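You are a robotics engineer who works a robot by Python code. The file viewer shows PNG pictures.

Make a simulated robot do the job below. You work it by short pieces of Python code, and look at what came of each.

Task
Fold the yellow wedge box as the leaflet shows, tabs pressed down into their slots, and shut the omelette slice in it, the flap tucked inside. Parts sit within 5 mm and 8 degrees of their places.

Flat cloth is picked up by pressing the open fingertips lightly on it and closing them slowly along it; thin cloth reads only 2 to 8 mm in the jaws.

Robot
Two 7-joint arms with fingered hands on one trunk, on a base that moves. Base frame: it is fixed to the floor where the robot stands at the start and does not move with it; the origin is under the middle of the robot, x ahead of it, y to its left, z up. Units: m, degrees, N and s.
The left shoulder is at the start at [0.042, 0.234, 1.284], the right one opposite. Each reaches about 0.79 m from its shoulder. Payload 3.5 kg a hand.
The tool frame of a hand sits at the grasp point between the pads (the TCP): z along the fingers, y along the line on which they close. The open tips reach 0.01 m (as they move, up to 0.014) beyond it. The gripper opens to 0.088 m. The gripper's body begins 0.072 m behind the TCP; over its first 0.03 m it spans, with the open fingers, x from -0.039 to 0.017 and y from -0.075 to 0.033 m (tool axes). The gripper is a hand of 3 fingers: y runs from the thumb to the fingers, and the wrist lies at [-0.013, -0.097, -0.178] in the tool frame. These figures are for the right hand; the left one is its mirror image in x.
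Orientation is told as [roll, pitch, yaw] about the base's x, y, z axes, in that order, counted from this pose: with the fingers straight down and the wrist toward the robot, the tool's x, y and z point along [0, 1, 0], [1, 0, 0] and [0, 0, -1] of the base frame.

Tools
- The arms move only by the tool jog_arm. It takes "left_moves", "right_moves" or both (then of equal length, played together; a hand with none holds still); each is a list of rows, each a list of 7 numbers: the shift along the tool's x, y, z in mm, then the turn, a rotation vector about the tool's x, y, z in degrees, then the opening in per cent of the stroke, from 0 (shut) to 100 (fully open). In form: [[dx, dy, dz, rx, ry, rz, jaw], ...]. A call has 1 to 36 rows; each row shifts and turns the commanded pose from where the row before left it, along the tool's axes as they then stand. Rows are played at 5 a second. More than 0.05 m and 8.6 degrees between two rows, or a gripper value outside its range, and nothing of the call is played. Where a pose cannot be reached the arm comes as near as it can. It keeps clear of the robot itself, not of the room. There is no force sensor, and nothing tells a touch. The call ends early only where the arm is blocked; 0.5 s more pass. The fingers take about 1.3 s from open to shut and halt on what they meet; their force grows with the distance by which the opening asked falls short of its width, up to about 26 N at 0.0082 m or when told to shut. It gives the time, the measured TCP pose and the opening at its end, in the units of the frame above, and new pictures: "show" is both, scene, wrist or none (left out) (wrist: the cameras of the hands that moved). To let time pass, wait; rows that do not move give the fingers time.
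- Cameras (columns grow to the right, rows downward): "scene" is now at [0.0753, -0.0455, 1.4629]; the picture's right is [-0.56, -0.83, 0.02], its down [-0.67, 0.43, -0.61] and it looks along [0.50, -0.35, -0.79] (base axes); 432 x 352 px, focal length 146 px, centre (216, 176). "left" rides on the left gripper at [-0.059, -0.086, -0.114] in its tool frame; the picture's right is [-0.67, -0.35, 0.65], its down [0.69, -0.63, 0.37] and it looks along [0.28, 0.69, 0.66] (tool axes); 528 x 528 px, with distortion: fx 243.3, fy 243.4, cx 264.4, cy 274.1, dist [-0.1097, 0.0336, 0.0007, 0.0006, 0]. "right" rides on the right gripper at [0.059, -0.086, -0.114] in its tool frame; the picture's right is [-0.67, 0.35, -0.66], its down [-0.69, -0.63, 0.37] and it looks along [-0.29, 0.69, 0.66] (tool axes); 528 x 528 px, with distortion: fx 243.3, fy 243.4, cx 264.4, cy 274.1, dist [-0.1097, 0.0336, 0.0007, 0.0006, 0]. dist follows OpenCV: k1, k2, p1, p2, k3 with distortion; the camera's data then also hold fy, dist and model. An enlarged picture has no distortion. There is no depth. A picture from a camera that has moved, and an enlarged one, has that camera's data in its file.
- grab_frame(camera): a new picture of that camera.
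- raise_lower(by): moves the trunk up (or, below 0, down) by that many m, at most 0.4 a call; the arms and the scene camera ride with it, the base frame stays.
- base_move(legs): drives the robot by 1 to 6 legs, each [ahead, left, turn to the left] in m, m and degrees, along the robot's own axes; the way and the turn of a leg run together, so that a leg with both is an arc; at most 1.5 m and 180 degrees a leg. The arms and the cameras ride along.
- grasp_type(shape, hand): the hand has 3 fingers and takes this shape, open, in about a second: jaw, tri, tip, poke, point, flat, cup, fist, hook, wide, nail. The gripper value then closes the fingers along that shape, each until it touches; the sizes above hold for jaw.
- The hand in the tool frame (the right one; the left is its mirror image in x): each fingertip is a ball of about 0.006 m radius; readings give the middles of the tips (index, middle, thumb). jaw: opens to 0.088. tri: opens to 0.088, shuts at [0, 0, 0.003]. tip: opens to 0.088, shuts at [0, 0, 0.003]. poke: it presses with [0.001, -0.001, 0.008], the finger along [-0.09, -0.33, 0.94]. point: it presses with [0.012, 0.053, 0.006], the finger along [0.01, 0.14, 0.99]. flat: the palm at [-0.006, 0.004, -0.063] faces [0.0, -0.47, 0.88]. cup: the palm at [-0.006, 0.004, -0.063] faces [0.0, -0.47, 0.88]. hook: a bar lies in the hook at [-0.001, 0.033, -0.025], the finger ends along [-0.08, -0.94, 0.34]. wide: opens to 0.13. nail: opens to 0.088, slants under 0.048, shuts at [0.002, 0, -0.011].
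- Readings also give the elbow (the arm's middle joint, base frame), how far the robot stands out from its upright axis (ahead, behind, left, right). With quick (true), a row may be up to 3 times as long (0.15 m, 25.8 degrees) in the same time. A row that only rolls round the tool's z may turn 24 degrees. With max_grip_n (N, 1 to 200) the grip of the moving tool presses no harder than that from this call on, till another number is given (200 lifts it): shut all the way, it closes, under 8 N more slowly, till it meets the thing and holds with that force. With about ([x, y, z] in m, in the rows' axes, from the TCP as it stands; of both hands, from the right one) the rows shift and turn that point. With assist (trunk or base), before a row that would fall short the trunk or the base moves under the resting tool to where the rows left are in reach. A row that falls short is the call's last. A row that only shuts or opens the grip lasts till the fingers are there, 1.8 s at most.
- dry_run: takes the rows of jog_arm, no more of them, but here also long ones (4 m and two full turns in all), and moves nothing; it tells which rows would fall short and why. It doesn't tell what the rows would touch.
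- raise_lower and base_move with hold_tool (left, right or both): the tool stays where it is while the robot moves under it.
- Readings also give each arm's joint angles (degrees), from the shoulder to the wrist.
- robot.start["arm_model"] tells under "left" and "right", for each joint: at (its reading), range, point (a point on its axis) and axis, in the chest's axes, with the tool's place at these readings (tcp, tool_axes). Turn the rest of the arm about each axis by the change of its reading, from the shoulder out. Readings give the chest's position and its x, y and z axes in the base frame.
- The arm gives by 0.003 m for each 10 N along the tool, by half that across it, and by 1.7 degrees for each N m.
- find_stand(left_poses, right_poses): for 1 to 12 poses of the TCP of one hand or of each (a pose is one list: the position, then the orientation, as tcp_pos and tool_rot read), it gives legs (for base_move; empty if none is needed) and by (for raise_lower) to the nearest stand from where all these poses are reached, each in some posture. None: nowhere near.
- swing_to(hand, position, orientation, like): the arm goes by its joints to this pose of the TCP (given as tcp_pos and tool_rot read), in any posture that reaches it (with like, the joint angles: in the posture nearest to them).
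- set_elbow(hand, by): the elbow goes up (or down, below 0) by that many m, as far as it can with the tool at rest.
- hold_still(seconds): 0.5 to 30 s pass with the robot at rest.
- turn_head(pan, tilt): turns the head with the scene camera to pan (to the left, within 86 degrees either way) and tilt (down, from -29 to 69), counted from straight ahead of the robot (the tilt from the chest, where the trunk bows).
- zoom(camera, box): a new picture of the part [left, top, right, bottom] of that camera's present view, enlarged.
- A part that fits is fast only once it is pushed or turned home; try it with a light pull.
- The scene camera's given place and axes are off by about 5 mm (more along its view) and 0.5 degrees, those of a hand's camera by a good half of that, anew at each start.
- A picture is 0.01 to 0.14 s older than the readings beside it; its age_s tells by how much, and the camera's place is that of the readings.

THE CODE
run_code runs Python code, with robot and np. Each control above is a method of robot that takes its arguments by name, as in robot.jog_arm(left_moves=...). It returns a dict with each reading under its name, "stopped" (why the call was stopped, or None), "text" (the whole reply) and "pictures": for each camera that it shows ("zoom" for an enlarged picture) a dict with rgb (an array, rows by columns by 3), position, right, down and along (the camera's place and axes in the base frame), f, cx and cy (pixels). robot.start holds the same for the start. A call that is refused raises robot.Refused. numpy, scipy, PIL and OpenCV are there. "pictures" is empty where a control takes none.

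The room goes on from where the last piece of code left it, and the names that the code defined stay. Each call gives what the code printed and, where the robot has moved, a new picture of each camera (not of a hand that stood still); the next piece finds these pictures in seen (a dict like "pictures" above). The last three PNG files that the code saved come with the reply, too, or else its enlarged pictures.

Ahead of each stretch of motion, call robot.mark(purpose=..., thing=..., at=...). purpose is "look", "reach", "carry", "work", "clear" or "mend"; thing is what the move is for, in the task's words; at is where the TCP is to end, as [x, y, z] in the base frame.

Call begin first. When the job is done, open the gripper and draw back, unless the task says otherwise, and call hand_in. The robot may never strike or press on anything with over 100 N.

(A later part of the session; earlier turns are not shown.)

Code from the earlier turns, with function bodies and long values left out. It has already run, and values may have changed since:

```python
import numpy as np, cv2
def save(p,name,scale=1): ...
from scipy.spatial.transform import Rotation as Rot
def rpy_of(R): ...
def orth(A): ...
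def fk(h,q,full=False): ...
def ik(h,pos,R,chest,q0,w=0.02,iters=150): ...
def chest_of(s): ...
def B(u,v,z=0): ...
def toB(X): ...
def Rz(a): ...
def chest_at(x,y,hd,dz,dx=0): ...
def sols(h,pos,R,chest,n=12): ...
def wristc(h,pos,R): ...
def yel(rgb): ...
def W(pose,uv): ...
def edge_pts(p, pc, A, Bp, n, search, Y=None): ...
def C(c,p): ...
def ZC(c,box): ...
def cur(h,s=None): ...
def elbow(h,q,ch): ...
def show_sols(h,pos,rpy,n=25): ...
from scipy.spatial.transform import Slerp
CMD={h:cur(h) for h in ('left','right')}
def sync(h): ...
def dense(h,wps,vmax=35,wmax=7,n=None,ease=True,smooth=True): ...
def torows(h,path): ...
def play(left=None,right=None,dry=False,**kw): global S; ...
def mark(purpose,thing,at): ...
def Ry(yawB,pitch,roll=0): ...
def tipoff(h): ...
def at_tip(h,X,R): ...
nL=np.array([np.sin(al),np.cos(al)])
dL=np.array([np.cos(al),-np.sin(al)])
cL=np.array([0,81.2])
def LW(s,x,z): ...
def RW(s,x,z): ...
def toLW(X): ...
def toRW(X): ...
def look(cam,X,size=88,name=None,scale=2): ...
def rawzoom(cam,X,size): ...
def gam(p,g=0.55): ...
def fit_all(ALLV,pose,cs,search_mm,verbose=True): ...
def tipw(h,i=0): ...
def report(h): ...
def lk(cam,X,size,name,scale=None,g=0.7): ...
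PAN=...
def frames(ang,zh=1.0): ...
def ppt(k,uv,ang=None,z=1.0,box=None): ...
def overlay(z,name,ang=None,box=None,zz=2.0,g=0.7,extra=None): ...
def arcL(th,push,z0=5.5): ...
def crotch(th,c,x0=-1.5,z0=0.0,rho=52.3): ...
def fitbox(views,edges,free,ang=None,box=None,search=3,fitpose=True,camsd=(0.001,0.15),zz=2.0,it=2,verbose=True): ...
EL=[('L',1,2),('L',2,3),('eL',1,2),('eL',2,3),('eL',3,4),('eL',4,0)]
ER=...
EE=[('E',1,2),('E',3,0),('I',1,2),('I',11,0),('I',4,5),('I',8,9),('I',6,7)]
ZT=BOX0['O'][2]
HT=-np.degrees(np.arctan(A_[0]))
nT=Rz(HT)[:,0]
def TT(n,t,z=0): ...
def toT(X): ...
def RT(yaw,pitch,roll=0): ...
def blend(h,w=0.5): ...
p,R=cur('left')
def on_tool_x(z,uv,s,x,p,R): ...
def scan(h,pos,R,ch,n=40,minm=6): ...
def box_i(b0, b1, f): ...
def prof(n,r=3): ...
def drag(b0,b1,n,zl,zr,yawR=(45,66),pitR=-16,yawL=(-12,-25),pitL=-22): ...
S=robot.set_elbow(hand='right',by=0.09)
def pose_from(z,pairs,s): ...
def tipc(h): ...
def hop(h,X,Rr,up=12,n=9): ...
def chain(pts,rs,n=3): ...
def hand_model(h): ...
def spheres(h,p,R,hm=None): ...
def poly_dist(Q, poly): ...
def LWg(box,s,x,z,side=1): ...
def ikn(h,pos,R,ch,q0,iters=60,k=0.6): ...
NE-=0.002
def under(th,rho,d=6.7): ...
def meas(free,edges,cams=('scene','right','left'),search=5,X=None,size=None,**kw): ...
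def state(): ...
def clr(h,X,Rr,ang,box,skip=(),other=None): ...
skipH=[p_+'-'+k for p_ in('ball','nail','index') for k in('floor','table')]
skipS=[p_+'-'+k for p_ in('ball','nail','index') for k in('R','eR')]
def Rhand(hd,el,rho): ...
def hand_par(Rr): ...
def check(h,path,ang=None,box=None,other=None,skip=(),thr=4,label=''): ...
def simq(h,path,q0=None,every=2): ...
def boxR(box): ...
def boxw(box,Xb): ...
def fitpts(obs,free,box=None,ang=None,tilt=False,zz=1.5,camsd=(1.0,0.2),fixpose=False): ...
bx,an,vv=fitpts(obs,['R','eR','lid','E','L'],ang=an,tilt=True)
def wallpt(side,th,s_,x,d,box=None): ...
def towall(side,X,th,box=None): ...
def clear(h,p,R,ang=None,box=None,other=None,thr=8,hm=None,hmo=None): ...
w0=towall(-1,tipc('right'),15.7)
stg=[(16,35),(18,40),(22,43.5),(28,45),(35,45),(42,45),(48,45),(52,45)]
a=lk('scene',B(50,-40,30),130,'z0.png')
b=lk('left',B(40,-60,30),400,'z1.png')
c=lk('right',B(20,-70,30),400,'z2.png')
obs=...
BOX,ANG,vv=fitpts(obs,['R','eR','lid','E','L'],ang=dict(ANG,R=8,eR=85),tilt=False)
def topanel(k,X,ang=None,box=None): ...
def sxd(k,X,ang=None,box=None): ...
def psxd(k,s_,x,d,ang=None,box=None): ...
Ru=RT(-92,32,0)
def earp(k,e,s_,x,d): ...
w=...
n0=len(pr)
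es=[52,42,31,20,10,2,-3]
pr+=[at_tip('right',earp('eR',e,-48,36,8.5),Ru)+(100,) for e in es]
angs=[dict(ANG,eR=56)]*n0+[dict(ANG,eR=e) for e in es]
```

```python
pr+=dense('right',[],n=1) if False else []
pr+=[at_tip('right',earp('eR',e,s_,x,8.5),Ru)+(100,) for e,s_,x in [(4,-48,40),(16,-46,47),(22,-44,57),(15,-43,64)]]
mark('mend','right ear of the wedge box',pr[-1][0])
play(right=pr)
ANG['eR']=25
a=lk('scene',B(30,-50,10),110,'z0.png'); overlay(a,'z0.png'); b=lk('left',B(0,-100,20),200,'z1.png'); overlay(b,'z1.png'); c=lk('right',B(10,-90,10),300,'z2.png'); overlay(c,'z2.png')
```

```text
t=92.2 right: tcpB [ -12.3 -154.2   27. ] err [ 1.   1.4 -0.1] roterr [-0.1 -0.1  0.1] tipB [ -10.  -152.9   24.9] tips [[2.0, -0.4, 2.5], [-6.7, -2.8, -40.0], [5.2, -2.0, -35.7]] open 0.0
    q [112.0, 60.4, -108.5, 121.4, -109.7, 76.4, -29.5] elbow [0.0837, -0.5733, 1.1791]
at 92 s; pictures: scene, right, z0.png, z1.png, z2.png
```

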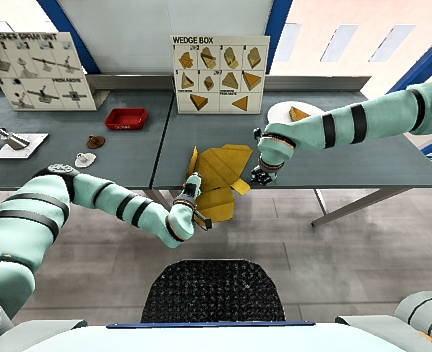

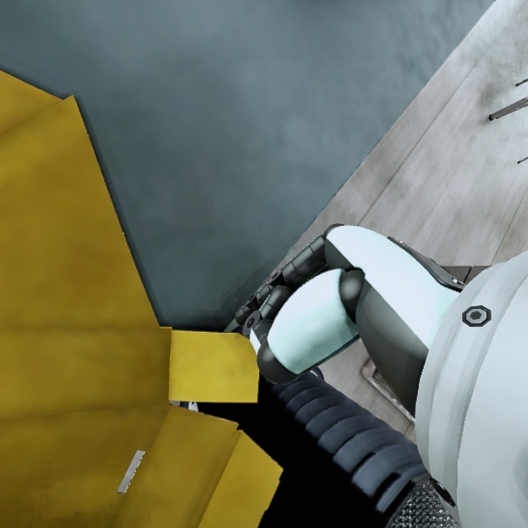

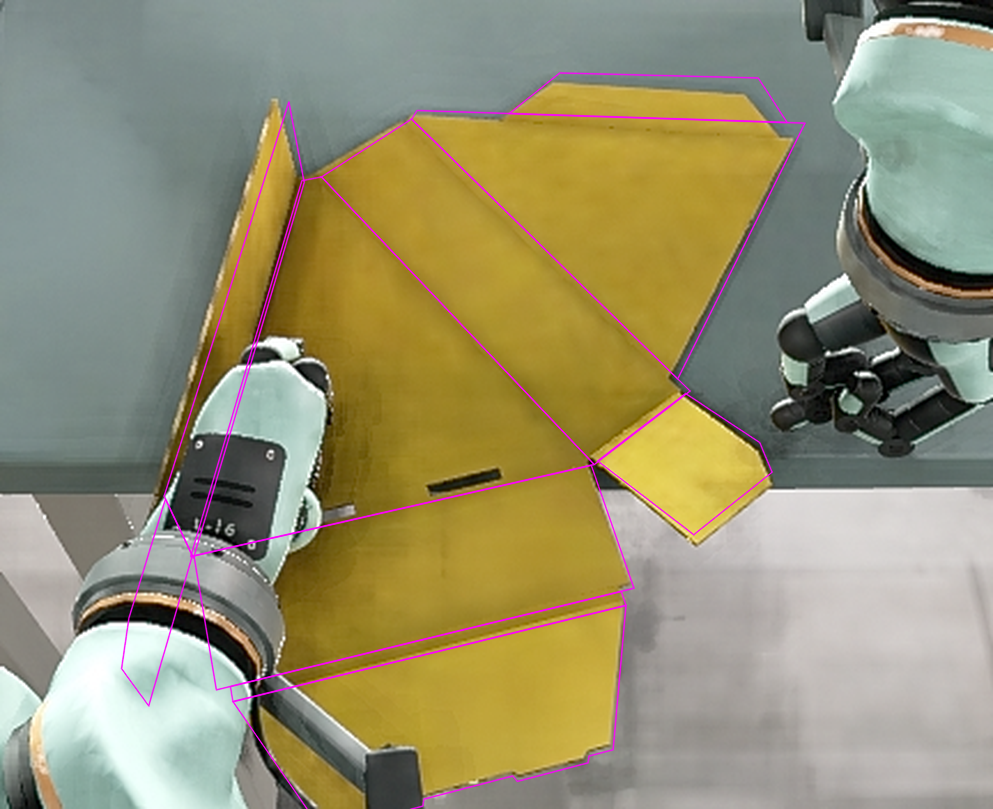

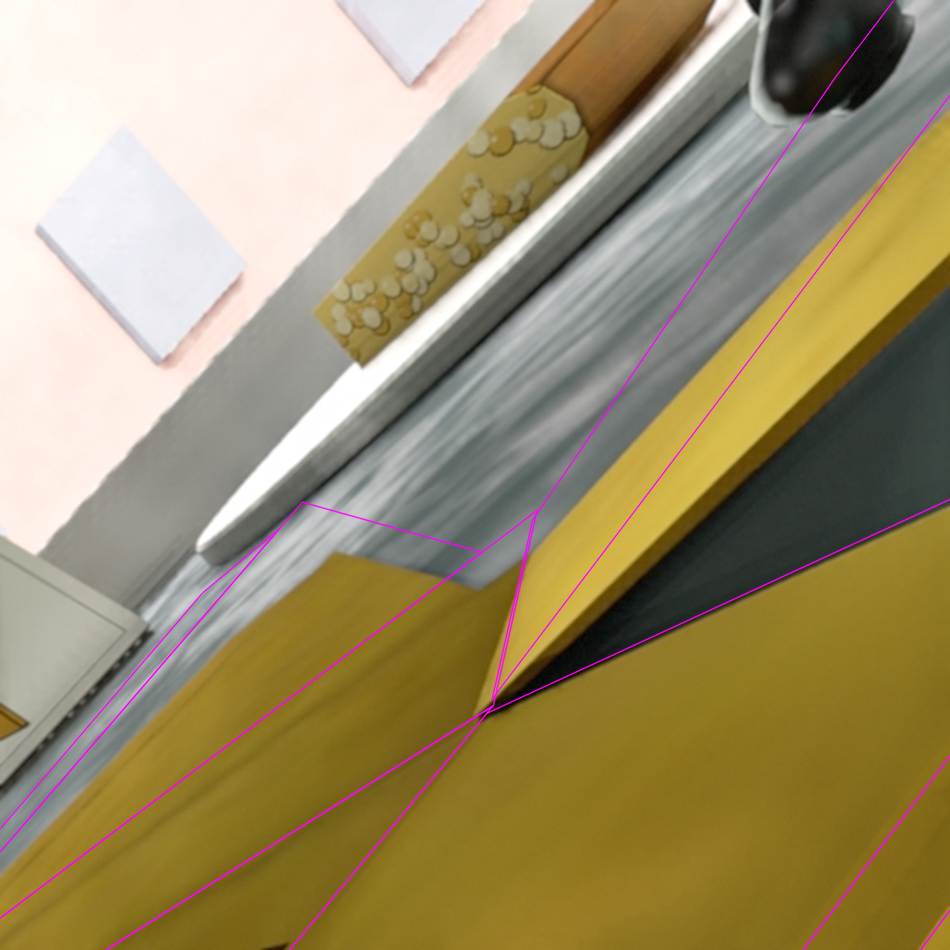

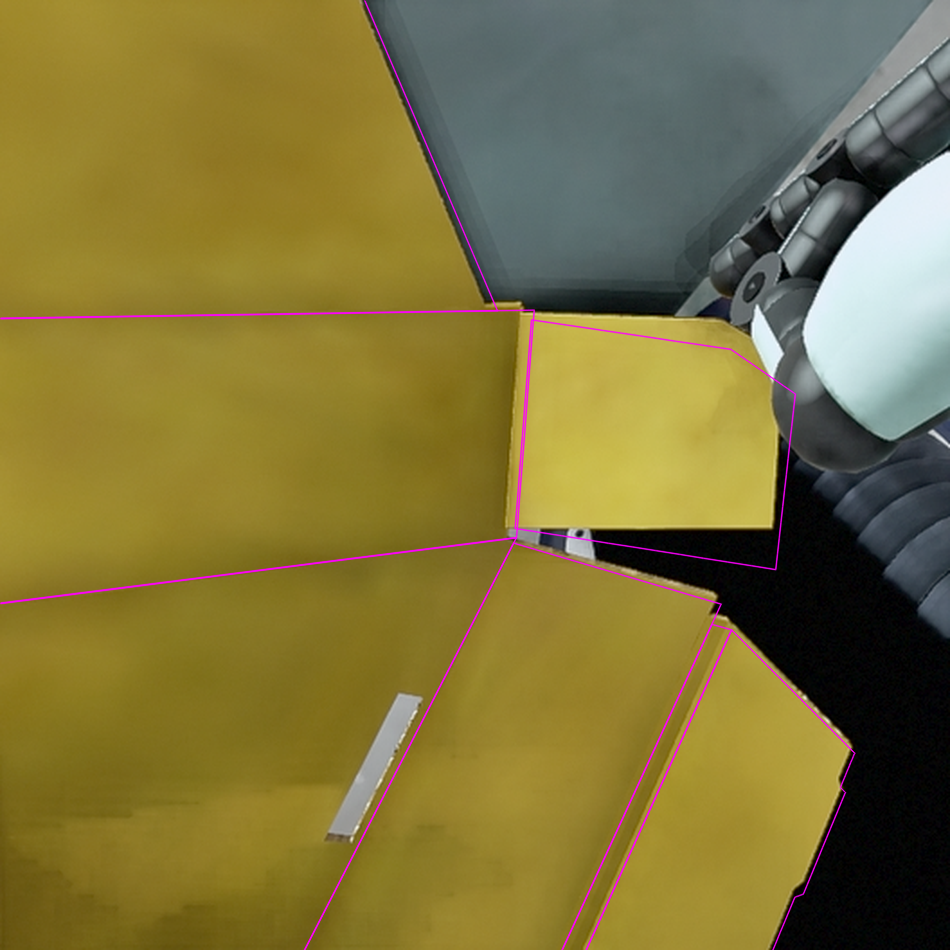

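```python
ANG.update(R=1,eR=18,L=88)
BOX,ANG,vv=meas(['L','R','eR','E'],EL+ER+EE,search=4,X=B(40,-50,0),size={'scene':130}); state(); report('left')
overlay(vv[0],'z0.png');overlay(vv[1],'z1.png')
piv=tipw('left'); piv[2]=ZT
DT=-(BOX['h']-HT)-5
g=dict(O=piv+Rz(DT)@(BOX['O']-piv),h=BOX['h']+DT); print(DT,toT(g['O']),toT(psxd('R',5,47,-7,box=g)))
print(toT(psxd('eR',-30,50,0)),toB(psxd('eR',-30,50,0)))
```

```text
box shift [ 0.7 -0.3  0. ] turn 0.49 {'L': (np.float64(85.2), np.float64(0.3)), 'R': (np.float64(0.3), np.float64(0.2)), 'eR': (np.float64(15.3), np.float64(0.4)), 'E': (np.float64(-0.4), np.float64(0.3))} rms mm 0.31 edges [(0, 'E3'), (0, 'I1'), (0, 'I11'), (0, 'I6'), (0, 'I8'), (0, 'L1'), (0, 'L2'), (0, 'R3'), (0, 'eR1'), (0, 'eR2'), (0, 'eR3'), (0, 'eR4'), (0, 'flap1'), (0, 'flap2'), (0, 'flap3'), (0, 'lid1'), (0, 'lid3'), (1, 'E3'), (1, 'I11'), (1, 'I6'), (1, 'I8'), (1, 'eR1'), (1, 'eR2'), (1, 'eR3'), (1, 'eR4'), (1, 'lid1'), (2, 'E3'), (2, 'R3'), (2, 'eR1'), (2, 'eR4'), (2, 'flap1'), (2, 'flap2'), (2, 'flap3'), (2, 'lid1'), (2, 'lid3')]
box T [ -20.8 -139.9   -0. ] heading 14.3 {'floor': 0.0, 'L': 85.2, 'R': 0.3, 'eL': -0.1, 'eR': 15.3, 'E': -0.4, 'S': 0.0, 'I': 0.0, 'lid': 0.0, 'flap': 0.0} tips L [46.9 21.1  2.6] R [ -12.  -152.5   24.9]
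t=92.2 left: tcpB [44.9 23.3  5.2] err [-1.1 -1.7  0.9] roterr [ 0.  -0.1  0.1] tipB [46.9 21.1  2.6] tips [[-1.1, 2.5, 3.4], [7.5, -2.8, -39.5], [-5.4, -2.4, -34.9]] open 0.0
    q [71.9, 41.8, -96.8, 131.8, 20.9, -122.5, 146.8] elbow [0.2392, 0.1575, 0.9659]
-19.30285888273012 [ -29.1042 -124.7836   -0.0001] [ -16.3266 -248.6095   -5.7373]
[   7.2916 -275.7276    9.1788] [  -6.3698 -138.5806    9.1789]
at 92 s; pictures: z0.png, z1.png
```

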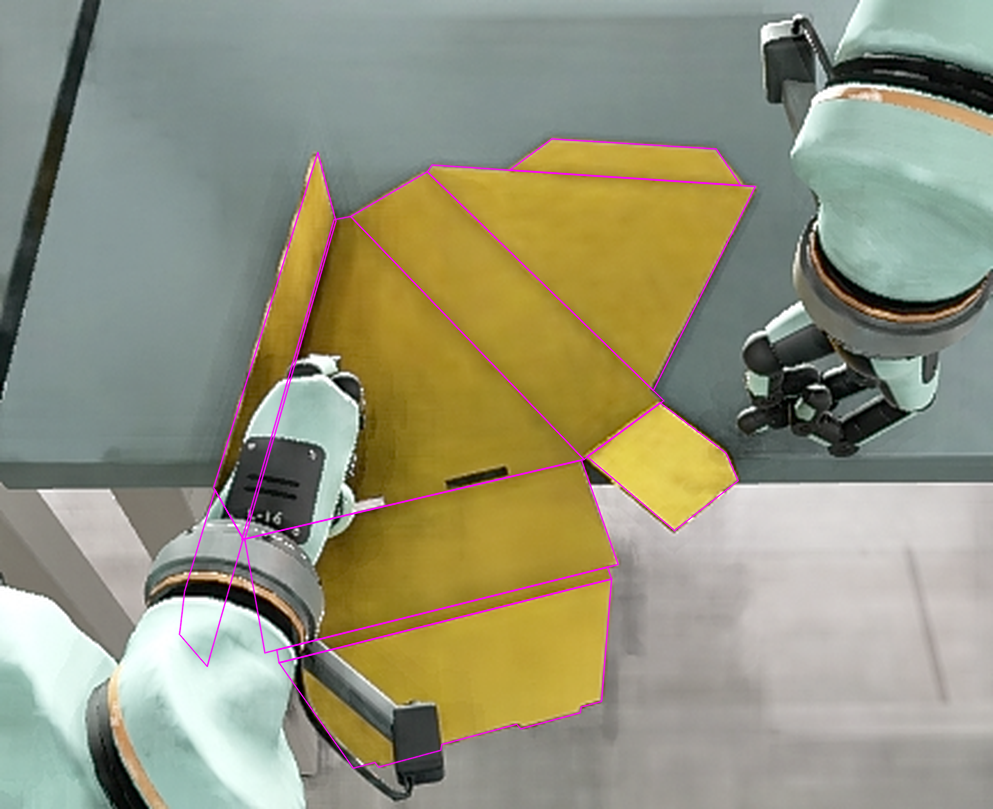

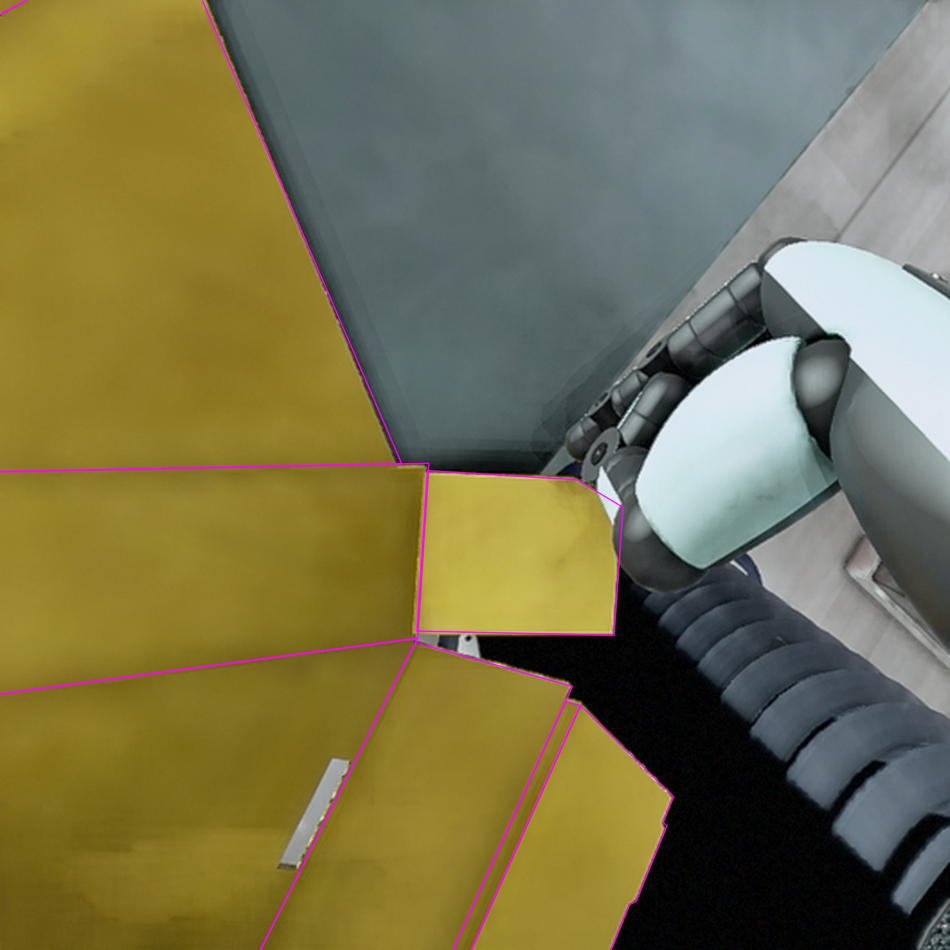

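```python
state()
z=lk('scene',B(60,-40,0),170,'a1')
overlay(z,'a1')
p=robot.grab_frame(camera='right')['pictures']['right']; save(p,'a2')
p=robot.grab_frame(camera='left')['pictures']['left']; save(p,'a3')
```

```text
box T [ -20.8 -139.9   -0. ] heading 14.3 {'floor': 0.0, 'L': 85.2, 'R': 0.3, 'eL': -0.1, 'eR': 15.3, 'E': -0.4, 'S': 0.0, 'I': 0.0, 'lid': 0.0, 'flap': 0.0} tips L [46.9 21.1  2.6] R [ -12.  -152.5   24.9]
Traceback (most recent call last):
  File "code77", line 3, in <module>
    z=lk('scene',B(60,-40,0),170,'a1')
  File "code21", line 19, in lk
    save(gam(z,g),name,scale); return z
    ~~~~^^^^^^^^^^^^^^^^^^^^^
  File "code1", line 8, in save
    im.save(name)
    ~~~~~~~^^^^^^
ValueError: unknown file extension:
at 92 s; pictures: 340_zoom.png
```

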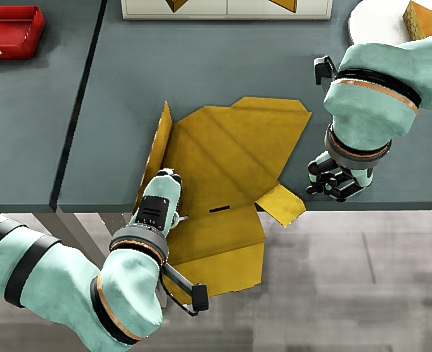

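```python
print({k:(np.round(np.array(v['poly'])*1000,1).tolist() if isinstance(v,dict) and 'poly' in v else v) for k,v in PAN.items()}); print(skipH,skipS)
```

```text
{'floor': (None, None, None, [(0, 81.2), (174, 4.6), (174, -4.6), (0, -81.2)]), 'L': ('floor', (0, 81.2), (174, 4.6), [(0, 81.2), (174, 4.6), (195.0, 52.4), (21, 129.0)]), 'R': ('floor', (174, -4.6), (0, -81.2), [(174, -4.6), (0, -81.2), (21, -129.0), (195.0, -52.4)]), 'eL': ('L', (0, 81.2), (21, 129.0), [(0.9, 83.2), (20.1, 127), (-21, 143.8), (-37.8, 142.4), (-53.5, 105.9)]), 'eR': ('R', (21, -129.0), (0, -81.2), [(0.9, -83.2), (20.1, -127), (-21, -143.8), (-37.8, -142.4), (-53.5, -105.9)]), 'E': ('floor', (0, -81.2), (0, 81.2), [(0, -79.9), (0, 79.9), (-54.4, 79.7), (-54.4, -79.7)]), 'S': ('E', (-54.4, -80), (-54.4, 80), [(-54.4, -74.6), (-54.4, 74.6), (-60.2, 74.6), (-60.2, -74.6)]), 'I': ('S', (-60.2, -80), (-60.2, 80), [(-60.2, -74.6), (-60.2, 74.6), (-110.8, 53), (-110.8, 44), (-113, 43), (-113, 17), (-110.8, 16), (-110.8, -16), (-113, -17), (-113, -43), (-110.8, -44), (-110.8, -53)]), 'lid': ('R', (195.0, -52.4), (21, -129.0), [(195.0, -52.6), (27.8, -126), (138.7, -226.1), (199.3, -56.2)]), 'flap': ('lid', (199.3, -56.2), (138.7, -226.1), [(184.6, -97.4), (141.5, -218.5), (170.6, -215.5), (201.5, -127.2)])}
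['ball-floor', 'ball-table', 'nail-floor', 'nail-table', 'index-floor', 'index-table'] ['ball-R', 'ball-eR', 'nail-R', 'nail-eR', 'index-R', 'index-eR']
at 92 s; pictures: none, as the robot has not moved
```

```python
robot.turn_head(pan=0,tilt=45) if False else None
z=lk('scene',np.array([0.655,-0.325,0.93]),130,'a0.png',scale=2.3,g=1.0)
z=lk('scene',B(60,-40,0),170,'a1.png')
overlay(z,'a1.png')
p=robot.grab_frame(camera='right')['pictures']['right']; q=robot.grab_frame(camera='left')['pictures']['left']
save(np.hstack([gam(q,0.7),gam(p,0.7)]),'a2.png')
```

```text
at 92 s; pictures: a0.png, a1.png, a2.png
```

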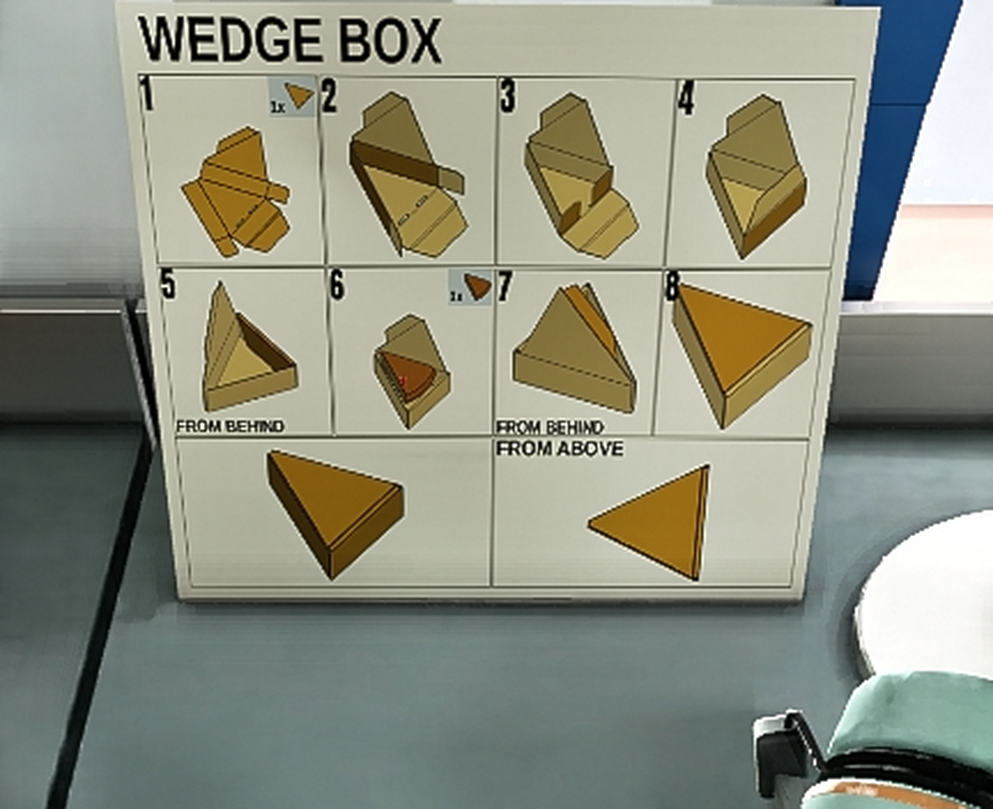

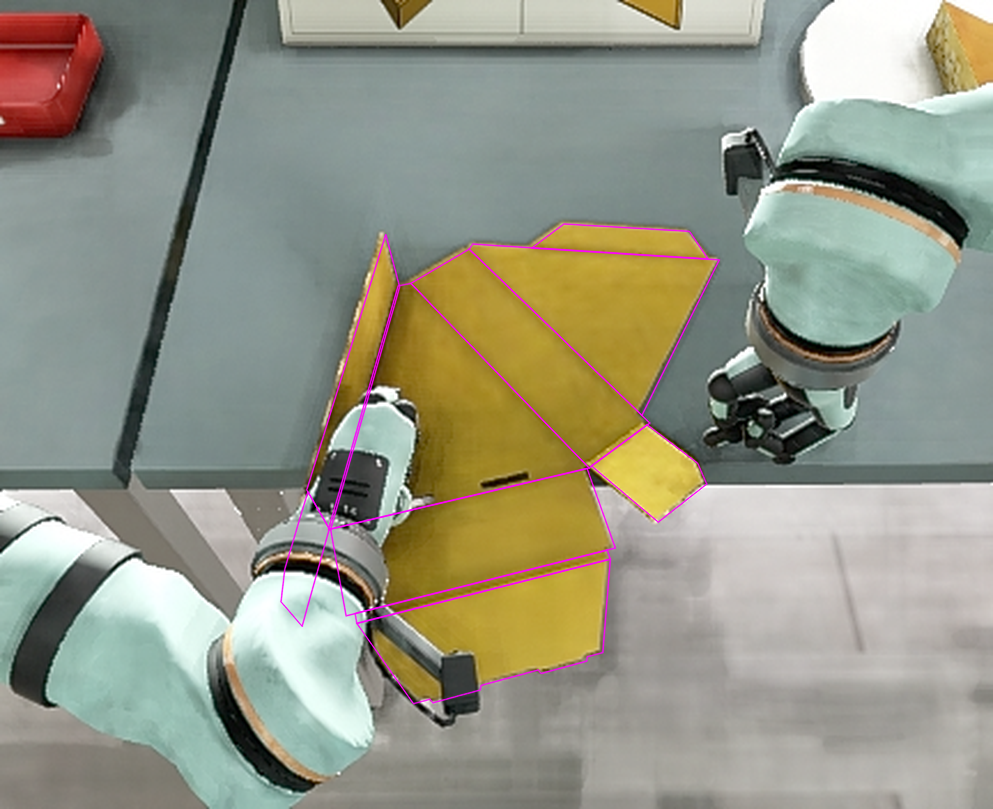

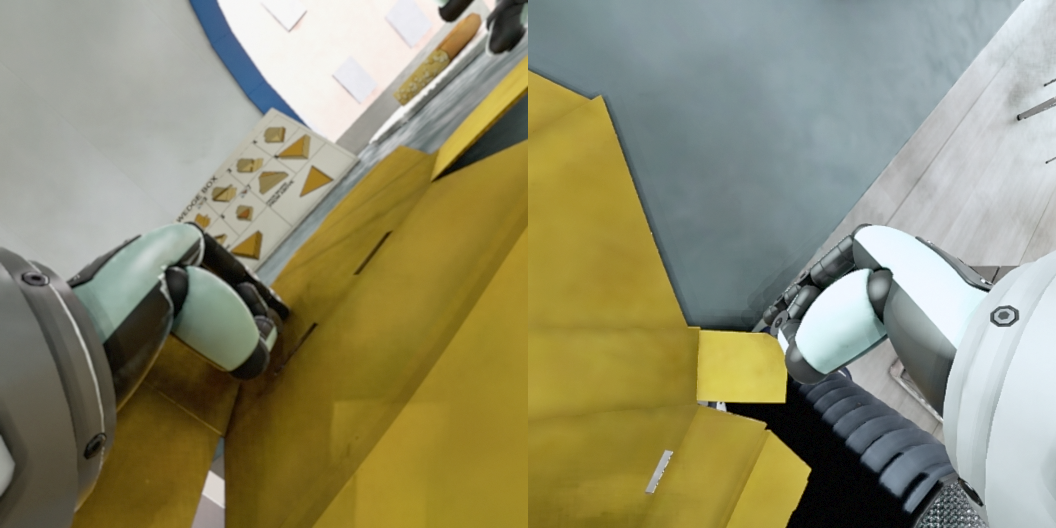

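```python
def rotabout(X,piv,d): return piv+Rz(d)@(np.array(X)-piv)
print(Rz(10))
XL0=tipc('left'); RL0=CMD['left'][1]
print(toB(XL0), rpy_of(RL0), toB(tipw('left')))
Xc=psxd('eR',-33,54.6,-0.4); print(toB(Xc),toT(Xc))
Xa=psxd('eR',-33,58.5,-0.4)
RsR=RT(-105,55,-5)
Rm=RT(-98,40,-2)
ap=dense('right',[at_tip('right',Xa+np.array([0,0,0.003]),Ru)+(100,8),at_tip('right',Xc,Ru)+(100,3)],n=4,ease=False)
f=prof(12,2)
arc=[at_tip('right',rotabout(Xc,piv,DT*x),Slerp([0,1],Rot.from_matrix([Ru,Rm]))(x).as_matrix())+(100,) for x in f]
pr=ap+arc
XL1=XL0+np.array([0,0,0.0018])
pl=[at_tip('left',XL0+(XL1-XL0)*x,RL0)+(100,) for x in (0.5,1,1,1)]+[at_tip('left',XL1,Rz(-13*x)@RL0)+(100,) for x in f]
for i,x in enumerate(f):
    if i%3==2:
        bx=dict(O=rotabout(BOX['O'],piv,DT*x),h=BOX['h']+DT*x)
        print(i,clear('right',*arc[i][:2],box=bx,other=pl[4+i][:2],thr=5),clear('left',*pl[4+i][:2],box=bx,thr=5))
simq('right',pr,every=5); simq('left',pl,every=5)
play(left=pl,right=pr,dry=True)
```

```text
[[ 0.9848 -0.1736  0.    ]
 [ 0.1736  0.9848  0.    ]
 [ 0.      0.      1.    ]]
[44.4708 22.8998  0.4001] [  0.     -37.     -21.0375] [46.8564 21.1191  2.5793]
[  -7.2636 -143.9969    9.6088] [   7.7636 -281.1968    9.6087]
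2 {'ball-eR': -0.8, 'index-eR': 2.5, 'ball-table': 4.2, 'nail-table': 2.8} {'ball-floor': -5.4, 'nail-floor': -1.2, 'index-floor': -1.2, 'thumb-floor': 2.2, 'flange-eL': 1.7, 'thumb-E': 4.1, 'ball-table': -3.4, 'nail-table': 0.8, 'index-table': 0.8}
5 {'ball-eR': -0.9, 'index-eR': 2.6} {'ball-floor': -5.4, 'nail-floor': -1.2, 'index-floor': -1.2, 'thumb-floor': 2.2, 'flange-eL': 3.6, 'thumb-E': 4.0, 'ball-table': -3.4, 'nail-table': 0.8, 'index-table': 0.8}
8 {'ball-eR': -1.0, 'index-eR': 2.7} {'ball-floor': -5.4, 'nail-floor': -1.2, 'index-floor': -1.2, 'thumb-floor': 2.2, 'thumb-E': 4.0, 'ball-table': -3.4, 'nail-table': 0.8, 'index-table': 0.8}
11 {'ball-eR': -1.0, 'index-eR': 2.7} {'ball-floor': -5.4, 'nail-floor': -1.2, 'index-floor': -1.2, 'thumb-floor': 2.2, 'thumb-E': 4.0, 'ball-table': -3.4, 'nail-table': 0.8, 'index-table': 0.8}
   0 [ 110.   59. -108.  120. -110.   76.  -29.] 0.0 24
   5 [ 108.   58. -107.  121. -112.   75.  -27.] 0.0 23
   10 [ 105.   62. -105.  127. -115.   73.  -20.] 0.0 17
   15 [ 103.   63. -103.  132. -117.   71.  -13.] 0.0 12
   0 [  71.   42.  -96.  131.   20. -121.  146.] 0.0 13
   5 [  69.   43.  -94.  131.   16. -117.  141.] 0.0 13
   10 [  72.   47.  -97.  133.    9. -106.  137.] 0.0 11
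   15 [  74.   50. -100.  133.    4.  -96.  135.] 0.0 11
every row is in reach
left fingertips at the last pose, as now bent (base frame): [[0.277, -0.167, 0.807], [0.257, -0.143, 0.837], [0.253, -0.155, 0.834]]
right fingertips at the last pose, as now bent (base frame): [[0.178, -0.311, 0.809], [0.162, -0.332, 0.845], [0.174, -0.334, 0.84]]
at 92 s; pictures: scene
```

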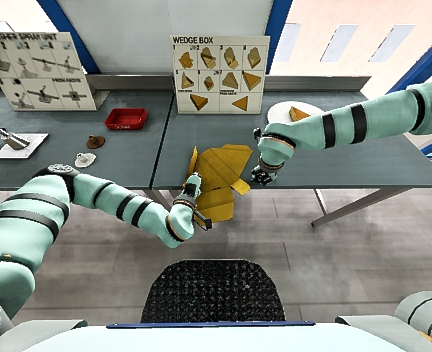

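```python
mark('work','wedge box: turn it so the right wall overhangs the edge',pr[-1][0])
play(left=pl,right=pr)
BOX0=dict(BOX); 
z=lk('scene',B(50,-50,0),170,'a1.png')
overlay(z,'a1.png',box=g)
```

```text
t=95.8 left: tcpB [44.5 24.3  5.9] err [-1.9 -0.3 -0.2] roterr [ 0.1 -0.1 -0.1] tipB [45.8 21.8  3.3] tips [[-1.1, 2.5, 3.4], [7.5, -2.8, -39.5], [-5.4, -2.4, -34.9]] open 0.0
    q [82.3, 48.3, -109.1, 133.2, 7.1, -101.6, 144.8] elbow [0.2523, 0.1703, 1.0263]
t=95.8 right: tcpB [ -60.9 -119.1   10.3] err [ 0.4 -0.7 -0.6] roterr [ 0.   0.1 -0. ] tipB [ -58.  -118.9    7.5] tips [[2.7, 0.9, 2.6], [-6.7, -2.8, -40.0], [5.2, -2.0, -35.7]] open 0.0
    q [104.9, 62.2, -105.7, 131.5, -115.6, 68.7, -12.1] elbow [0.0759, -0.5853, 1.151]
at 96 s; pictures: scene, right, left, a1.png
```

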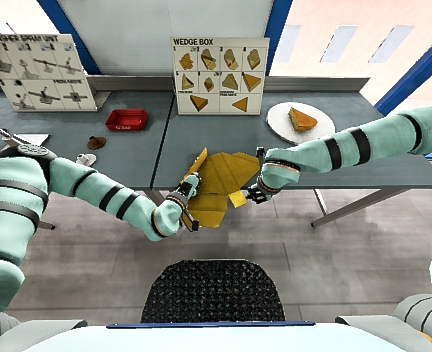

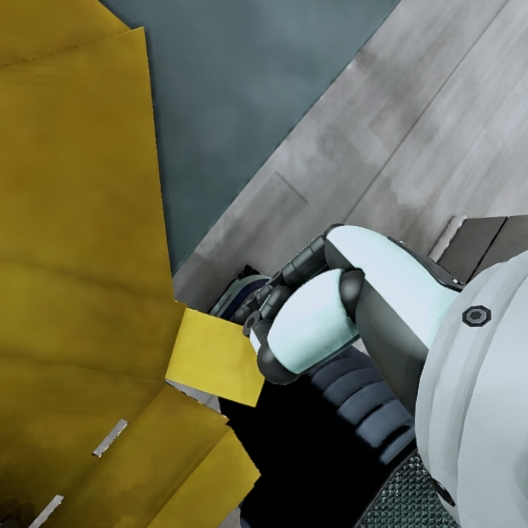

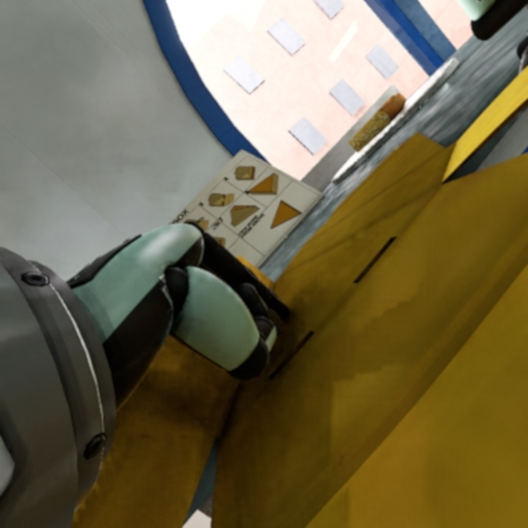

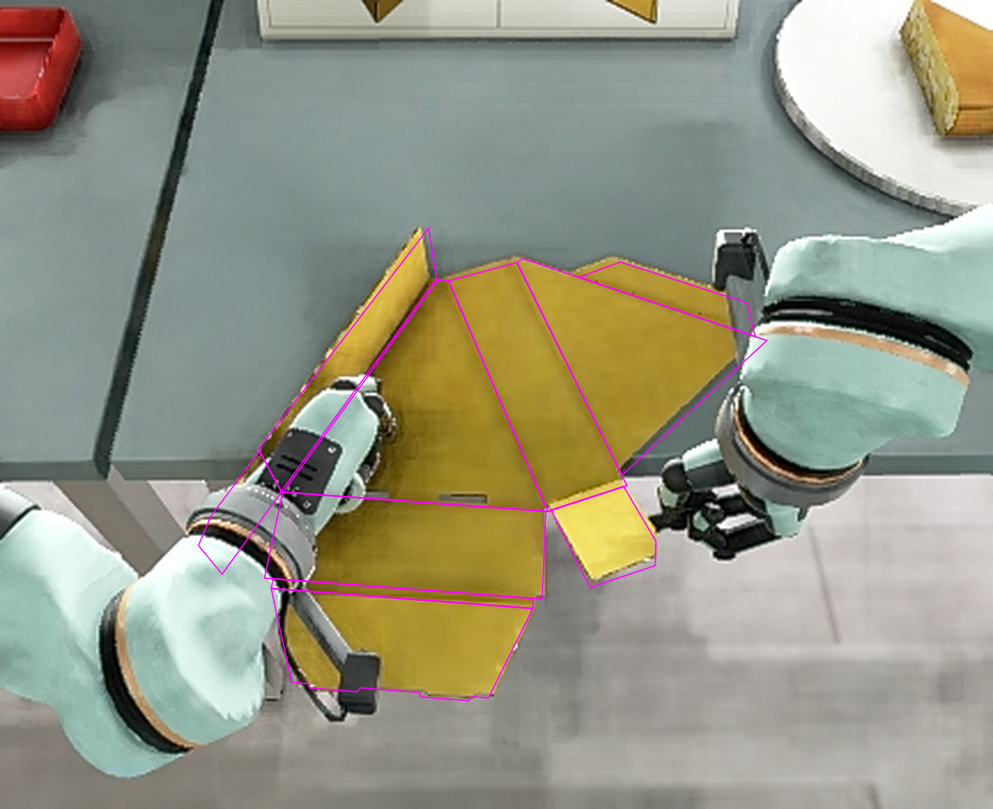

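```python
BOX.update(g); ANG['L']=88
b,an,vs=meas(['L','eR','E','eL'],EL+ER+EE,X=B(40,-60,0),size={'scene':130,'right':480,'left':400})
BOX.update(b); ANG.update(an); state()
overlay(vs[0],'a1.png'); overlay(vs[1],'a2.png')
for s_,x in [(0,0),(0,52),(5,47),(8,47),(8,30),(10,20),(10,52),(15,47)]:
    print((s_,x),toT(RW(s_,x,0)).round(1))
```

```text
box shift [ 0.1 -1.5  0. ] turn 1.46 {'L': (np.float64(84.9), np.float64(0.3)), 'eR': (np.float64(17.6), np.float64(0.4)), 'E': (np.float64(-0.8), np.float64(0.3)), 'eL': (np.float64(-0.1), np.float64(60.0))} rms mm 0.36 edges [(0, 'E3'), (0, 'I1'), (0, 'I11'), (0, 'I4'), (0, 'I6'), (0, 'I8'), (0, 'L1'), (0, 'L2'), (0, 'R3'), (0, 'eR1'), (0, 'eR2'), (0, 'eR3'), (0, 'eR4'), (0, 'flap2'), (0, 'flap3'), (0, 'lid1'), (0, 'lid3'), (1, 'E3'), (1, 'I11'), (1, 'I6'), (1, 'I8'), (1, 'eR1'), (1, 'eR3'), (1, 'eR4'), (1, 'lid1'), (2, 'E3'), (2, 'L1'), (2, 'R3'), (2, 'eR1'), (2, 'eR4'), (2, 'flap1'), (2, 'flap2'), (2, 'flap3'), (2, 'lid1'), (2, 'lid3')]
box T [ -29.1 -126.3   -0. ] heading -3.5 {'floor': 0.0, 'L': 84.9, 'R': 0.3, 'eL': -0.1, 'eR': 17.6, 'E': -0.8, 'S': 0.0, 'I': 0.0, 'lid': 0.0, 'flap': 0.0} tips L [46.1 21.7  3.3] R [  -9.7 -144.     7.5]
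(0, 0) [ -34.1 -207.3   -0. ]
(0, 52) [ -16.2 -256.1   -0. ]
(5, 47) [ -13.2 -249.7   -0. ]
(8, 47) [ -10.4 -248.7   -0. ]
(8, 30) [ -16.3 -232.7   -0. ]
(10, 20) [ -17.8 -222.7   -0. ]
(10, 52) [  -6.8 -252.7   -0. ]
(15, 47) [  -3.8 -246.3   -0. ]
at 96 s; pictures: a1.png, a2.png
```

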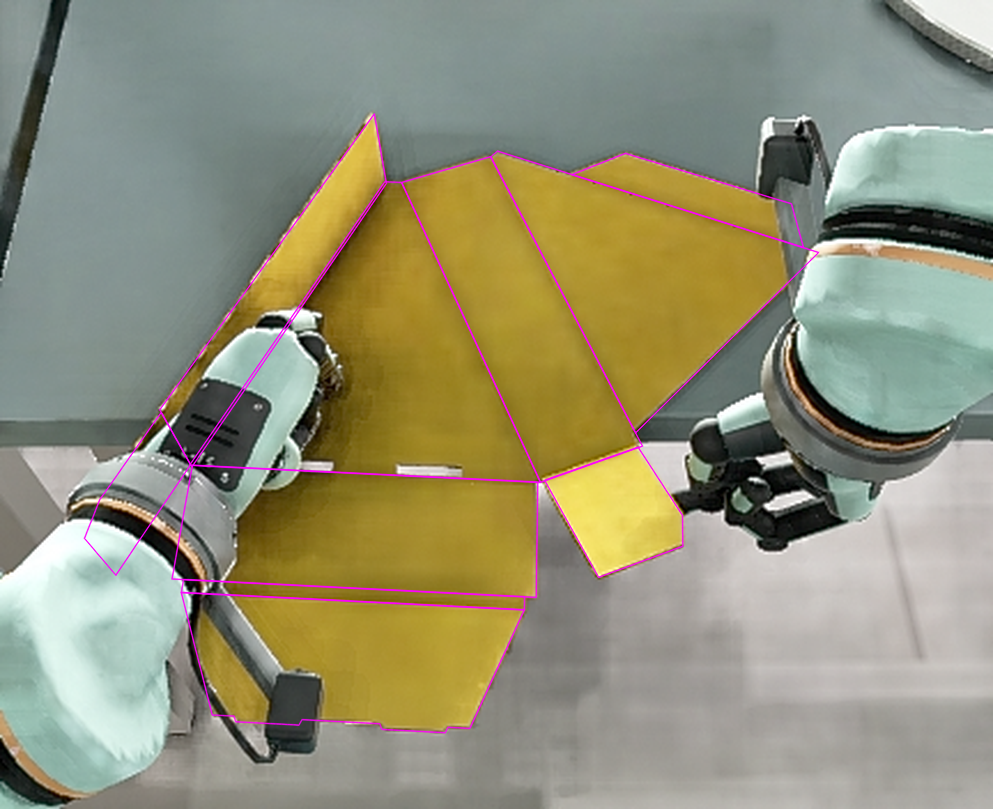

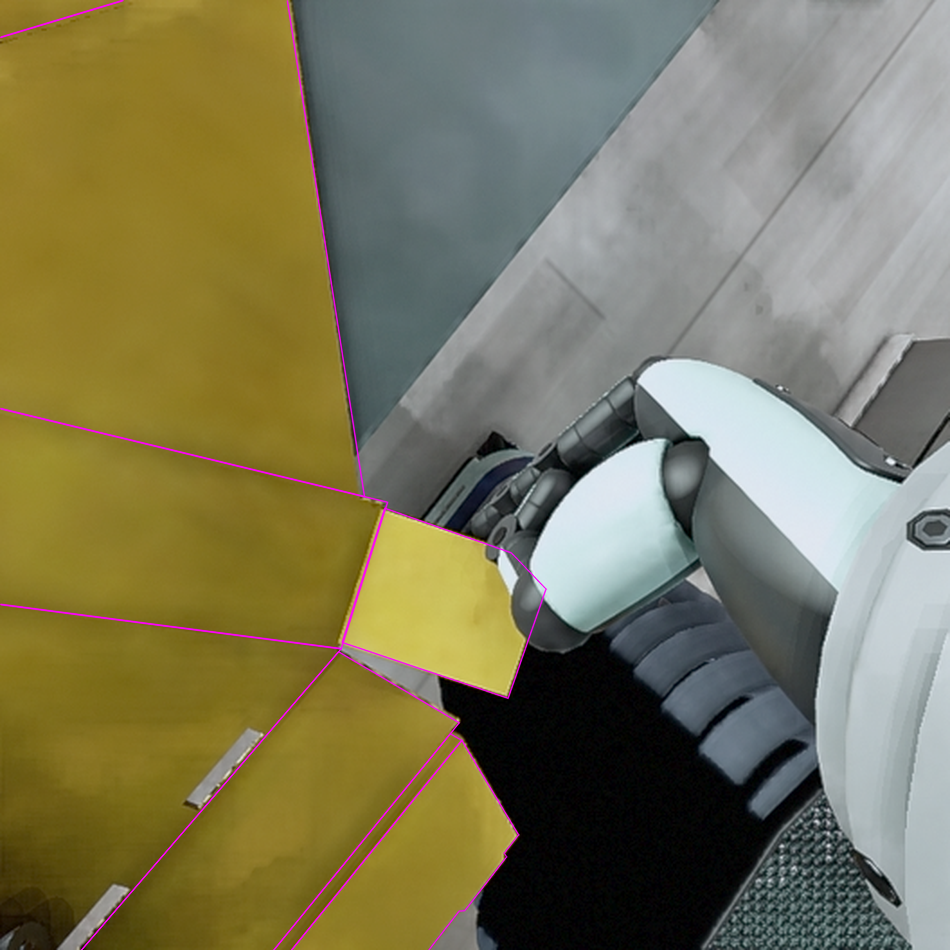

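```python
ch=chest_of(S); q0=np.array(S['right_joint angles'])
def wp_R(th,s_,rho,d=6.7): return wallpt(-1,th,s_,rho,-d)
for yaw in (-105,-120,-135):
  for pit in (55,68,80):
    Rr=RT(yaw,pit,-5); out=[]
    for th in (10,20,30,40,50,60,70,80):
        best=None
        for s_ in range(0,90,4):
            c,k=clr('right',wp_R(th,s_,44),Rr,dict(ANG,R=th),BOX,skip=skipS+['index-lid'])
            c2=clear('right',*at_tip('right',wp_R(th,s_,44),Rr),ang=dict(ANG,R=th),thr=3).get('index-lid',3)
            if c<2 or c2<-3: break
            best=s_
        out.append((th,best,k if best!=88 else ''))
    q,e,m=ikn('right',*at_tip('right',wp_R(30,10,44),Rr),ch,q0)
    print(yaw,pit,q.round(0),round(e,4),round(m),[(a,b_) for a,b_,c_ in out],out[3][2])
```

```text
-105 55 [  95.   67.  -97.  126. -110.   56.  -15.] 0.0 18 [(10, 8), (20, 16), (30, 16), (40, 12), (50, 8), (60, 8), (70, 8), (80, 20)] thumb-lid
-105 68 [  87.   72.  -95.  127. -109.   40.  -17.] 0.0 17 [(10, 8), (20, 16), (30, 12), (40, 12), (50, 12), (60, 12), (70, 32), (80, 88)] thumb-lid
-105 80 [ 80.  75. -94. 126. -99.  24. -25.] 0.0 18 [(10, 8), (20, 8), (30, 12), (40, 12), (50, 16), (60, 40), (70, 88), (80, 88)] thumb-lid
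-120 55 [  94.   66.  -96.  131. -122.   58.   10.] 0.0 13 [(10, None), (20, 0), (30, 16), (40, 16), (50, 8), (60, 8), (70, 12), (80, 20)] thumb-lid
-120 68 [  83.   72.  -92.  134. -133.   45.   15.] 0.0 10 [(10, 4), (20, 12), (30, 16), (40, 16), (50, 16), (60, 16), (70, 20), (80, 88)] thumb-lid
-120 80 [  62.   74.  -76.  134. -140.   37.   13.] 0.0 10 [(10, 8), (20, 16), (30, 16), (40, 16), (50, 20), (60, 24), (70, 88), (80, 88)] thumb-lid
-135 55 [  94.   64.  -97.  134. -133.   63.   33.] 0.0 10 [(10, None), (20, None), (30, None), (40, None), (50, 4), (60, 12), (70, 12), (80, 16)] middle-eR
-135 68 [  76.   68.  -85.  138. -152.   61.   35.] 0.0 6 [(10, None), (20, None), (30, None), (40, 4), (50, 8), (60, 16), (70, 20), (80, 24)] middle-eR
-135 80 [  36.   61.  -49.  139. -163.   66.   13.] 0.0 1 [(10, 4), (20, 8), (30, 12), (40, 16), (50, 20), (60, 24), (70, 28), (80, 88)] middle-eR
at 96 s; pictures: none, as the robot has not moved
```

```python
XLc=tipc('left'); print(toB(XLc),rpy_of(CMD['left'][1])[2]-BOX['h'])
for yb,pit,rl in [(-17.5,-37,0),(-17.5,-42,0),(-17.5,-42,-10),(-17.5,-42,10),(-10,-42,0),(-10,-42,10),(-20,-45,0),(-20,-45,15),(-20,-40,20)]:
    Rl=Ry(yb,pit,rl); X=B(46,21.7,5.5)
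    o=[clr('left',X,Rl,dict(ANG,R=th,L=90),BOX,skip=skipH+['thumb-floor','thumb-E','thumb-table']) for th in (120,128,135)]
    c=clear('left',*at_tip('left',X,Rl),ang=dict(ANG,L=90),thr=8); c={k:v for k,v in c.items() if k not in skipH}
    print(yb,pit,rl,o,c)
for yaw,pit in [(-100,60),(-95,45),(-90,30),(-80,30),(-85,15),(-75,45)]:
    Rr=RT(yaw,pit,0); o=[]
    for th in (90,110,135):
        X=wp_R(th,78,50); q,e,m=ikn('right',*at_tip('right',X,Rr),ch,q0)
        o.append((clr('right',X,Rr,dict(ANG,R=th),BOX,skip=skipS+['ball-lid','index-lid','nail-lid'],other=CMD['left']),round(m)))
    print(yaw,pit,o,q.round(0))
```

```text
[44.4725 22.3941  2.2001] -18.787202836871757
-17.5 -37 0 [(7.5, 'flange-eL'), (7.5, 'flange-eL'), (-1.9, 'palm-lid')] {'thumb-floor': 5.5, 'flange-eL': 7.5, 'thumb-E': 7.4}
-17.5 -42 0 [(2.7, 'flange-eL'), (2.7, 'flange-eL'), (2.7, 'flange-eL')] {'thumb-floor': 2.7, 'flange-eL': 2.7, 'thumb-E': 3.2}
-17.5 -42 -10 [(-8.1, 'palm-eL'), (-8.1, 'palm-eL'), (-8.1, 'palm-eL')] {'thumb-floor': 2.6, 'middle-L': 6.8, 'palm-L': 2.0, 'palm-eL': -8.1, 'flange-eL': -4.5, 'thumb-E': 2.7}
-17.5 -42 10 [(8.6, 'camera-I'), (8.6, 'camera-I'), (-3.6, 'palm-lid')] {'thumb-floor': 2.2, 'thumb-E': 2.8}
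-10 -42 0 [(15.2, 'middle-L'), (13.9, 'index-lid'), (0.2, 'palm-lid')] {'thumb-floor': 2.7, 'thumb-E': 3.2}
-10 -42 10 [(8.5, 'camera-I'), (6.2, 'palm-lid'), (-7.0, 'palm-lid')] {'thumb-floor': 2.2, 'thumb-E': 2.8}
-20 -45 0 [(-1.5, 'flange-eL'), (-1.5, 'flange-eL'), (-1.5, 'flange-eL')] {'thumb-floor': 0.7, 'palm-eL': 4.7, 'flange-eL': -1.5, 'thumb-E': 0.5}
-20 -45 15 [(-4.0, 'camera-I'), (-4.0, 'camera-I'), (-4.0, 'camera-I')] {'thumb-floor': -0.0, 'thumb-E': -0.2, 'camera-I': -4.0}
-20 -40 20 [(1.5, 'camera-I'), (1.5, 'camera-I'), (-10.0, 'palm-lid')] {'thumb-floor': 2.1, 'thumb-E': 3.2, 'camera-I': 1.5}
-100 60 [((9.6, 'thumb-lid'), 28), ((18.0, 'middle-lid'), 28), ((9.0, 'middle-R'), 28)] [  98.   52.  -92.  116. -110.   56.  -10.]
-95 45 [((0.1, 'thumb-lid'), 34), ((13.4, 'thumb-lid'), 34), ((18.2, 'middle-R'), 35)] [ 106.   45.  -96.  109. -106.   71.  -20.]
-90 30 [((-10.3, 'thumb-lid'), 41), ((5.7, 'thumb-lid'), 41), ((18.5, 'thumb-lid'), 43)] [ 113.   35. -100.  101. -105.   86.  -30.]
-80 30 [((-10.3, 'thumb-lid'), 41), ((5.1, 'thumb-lid'), 41), ((18.1, 'thumb-lid'), 43)] [ 114.   35. -100.  101. -106.   85.  -39.]
-85 15 [((-14.2, 'palm-lid'), 42), ((-11.6, 'flange-lid'), 42), ((11.0, 'thumb-lid'), 43)] [ 119.   25. -104.   93. -107.   99.  -39.]
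-75 45 [((1.1, 'thumb-lid'), 39), ((13.1, 'thumb-lid'), 39), ((23.0, 'middle-R'), 40)] [ 107.   44.  -97.  104. -100.   72.  -47.]
at 96 s; pictures: none, as the robot has not moved
```

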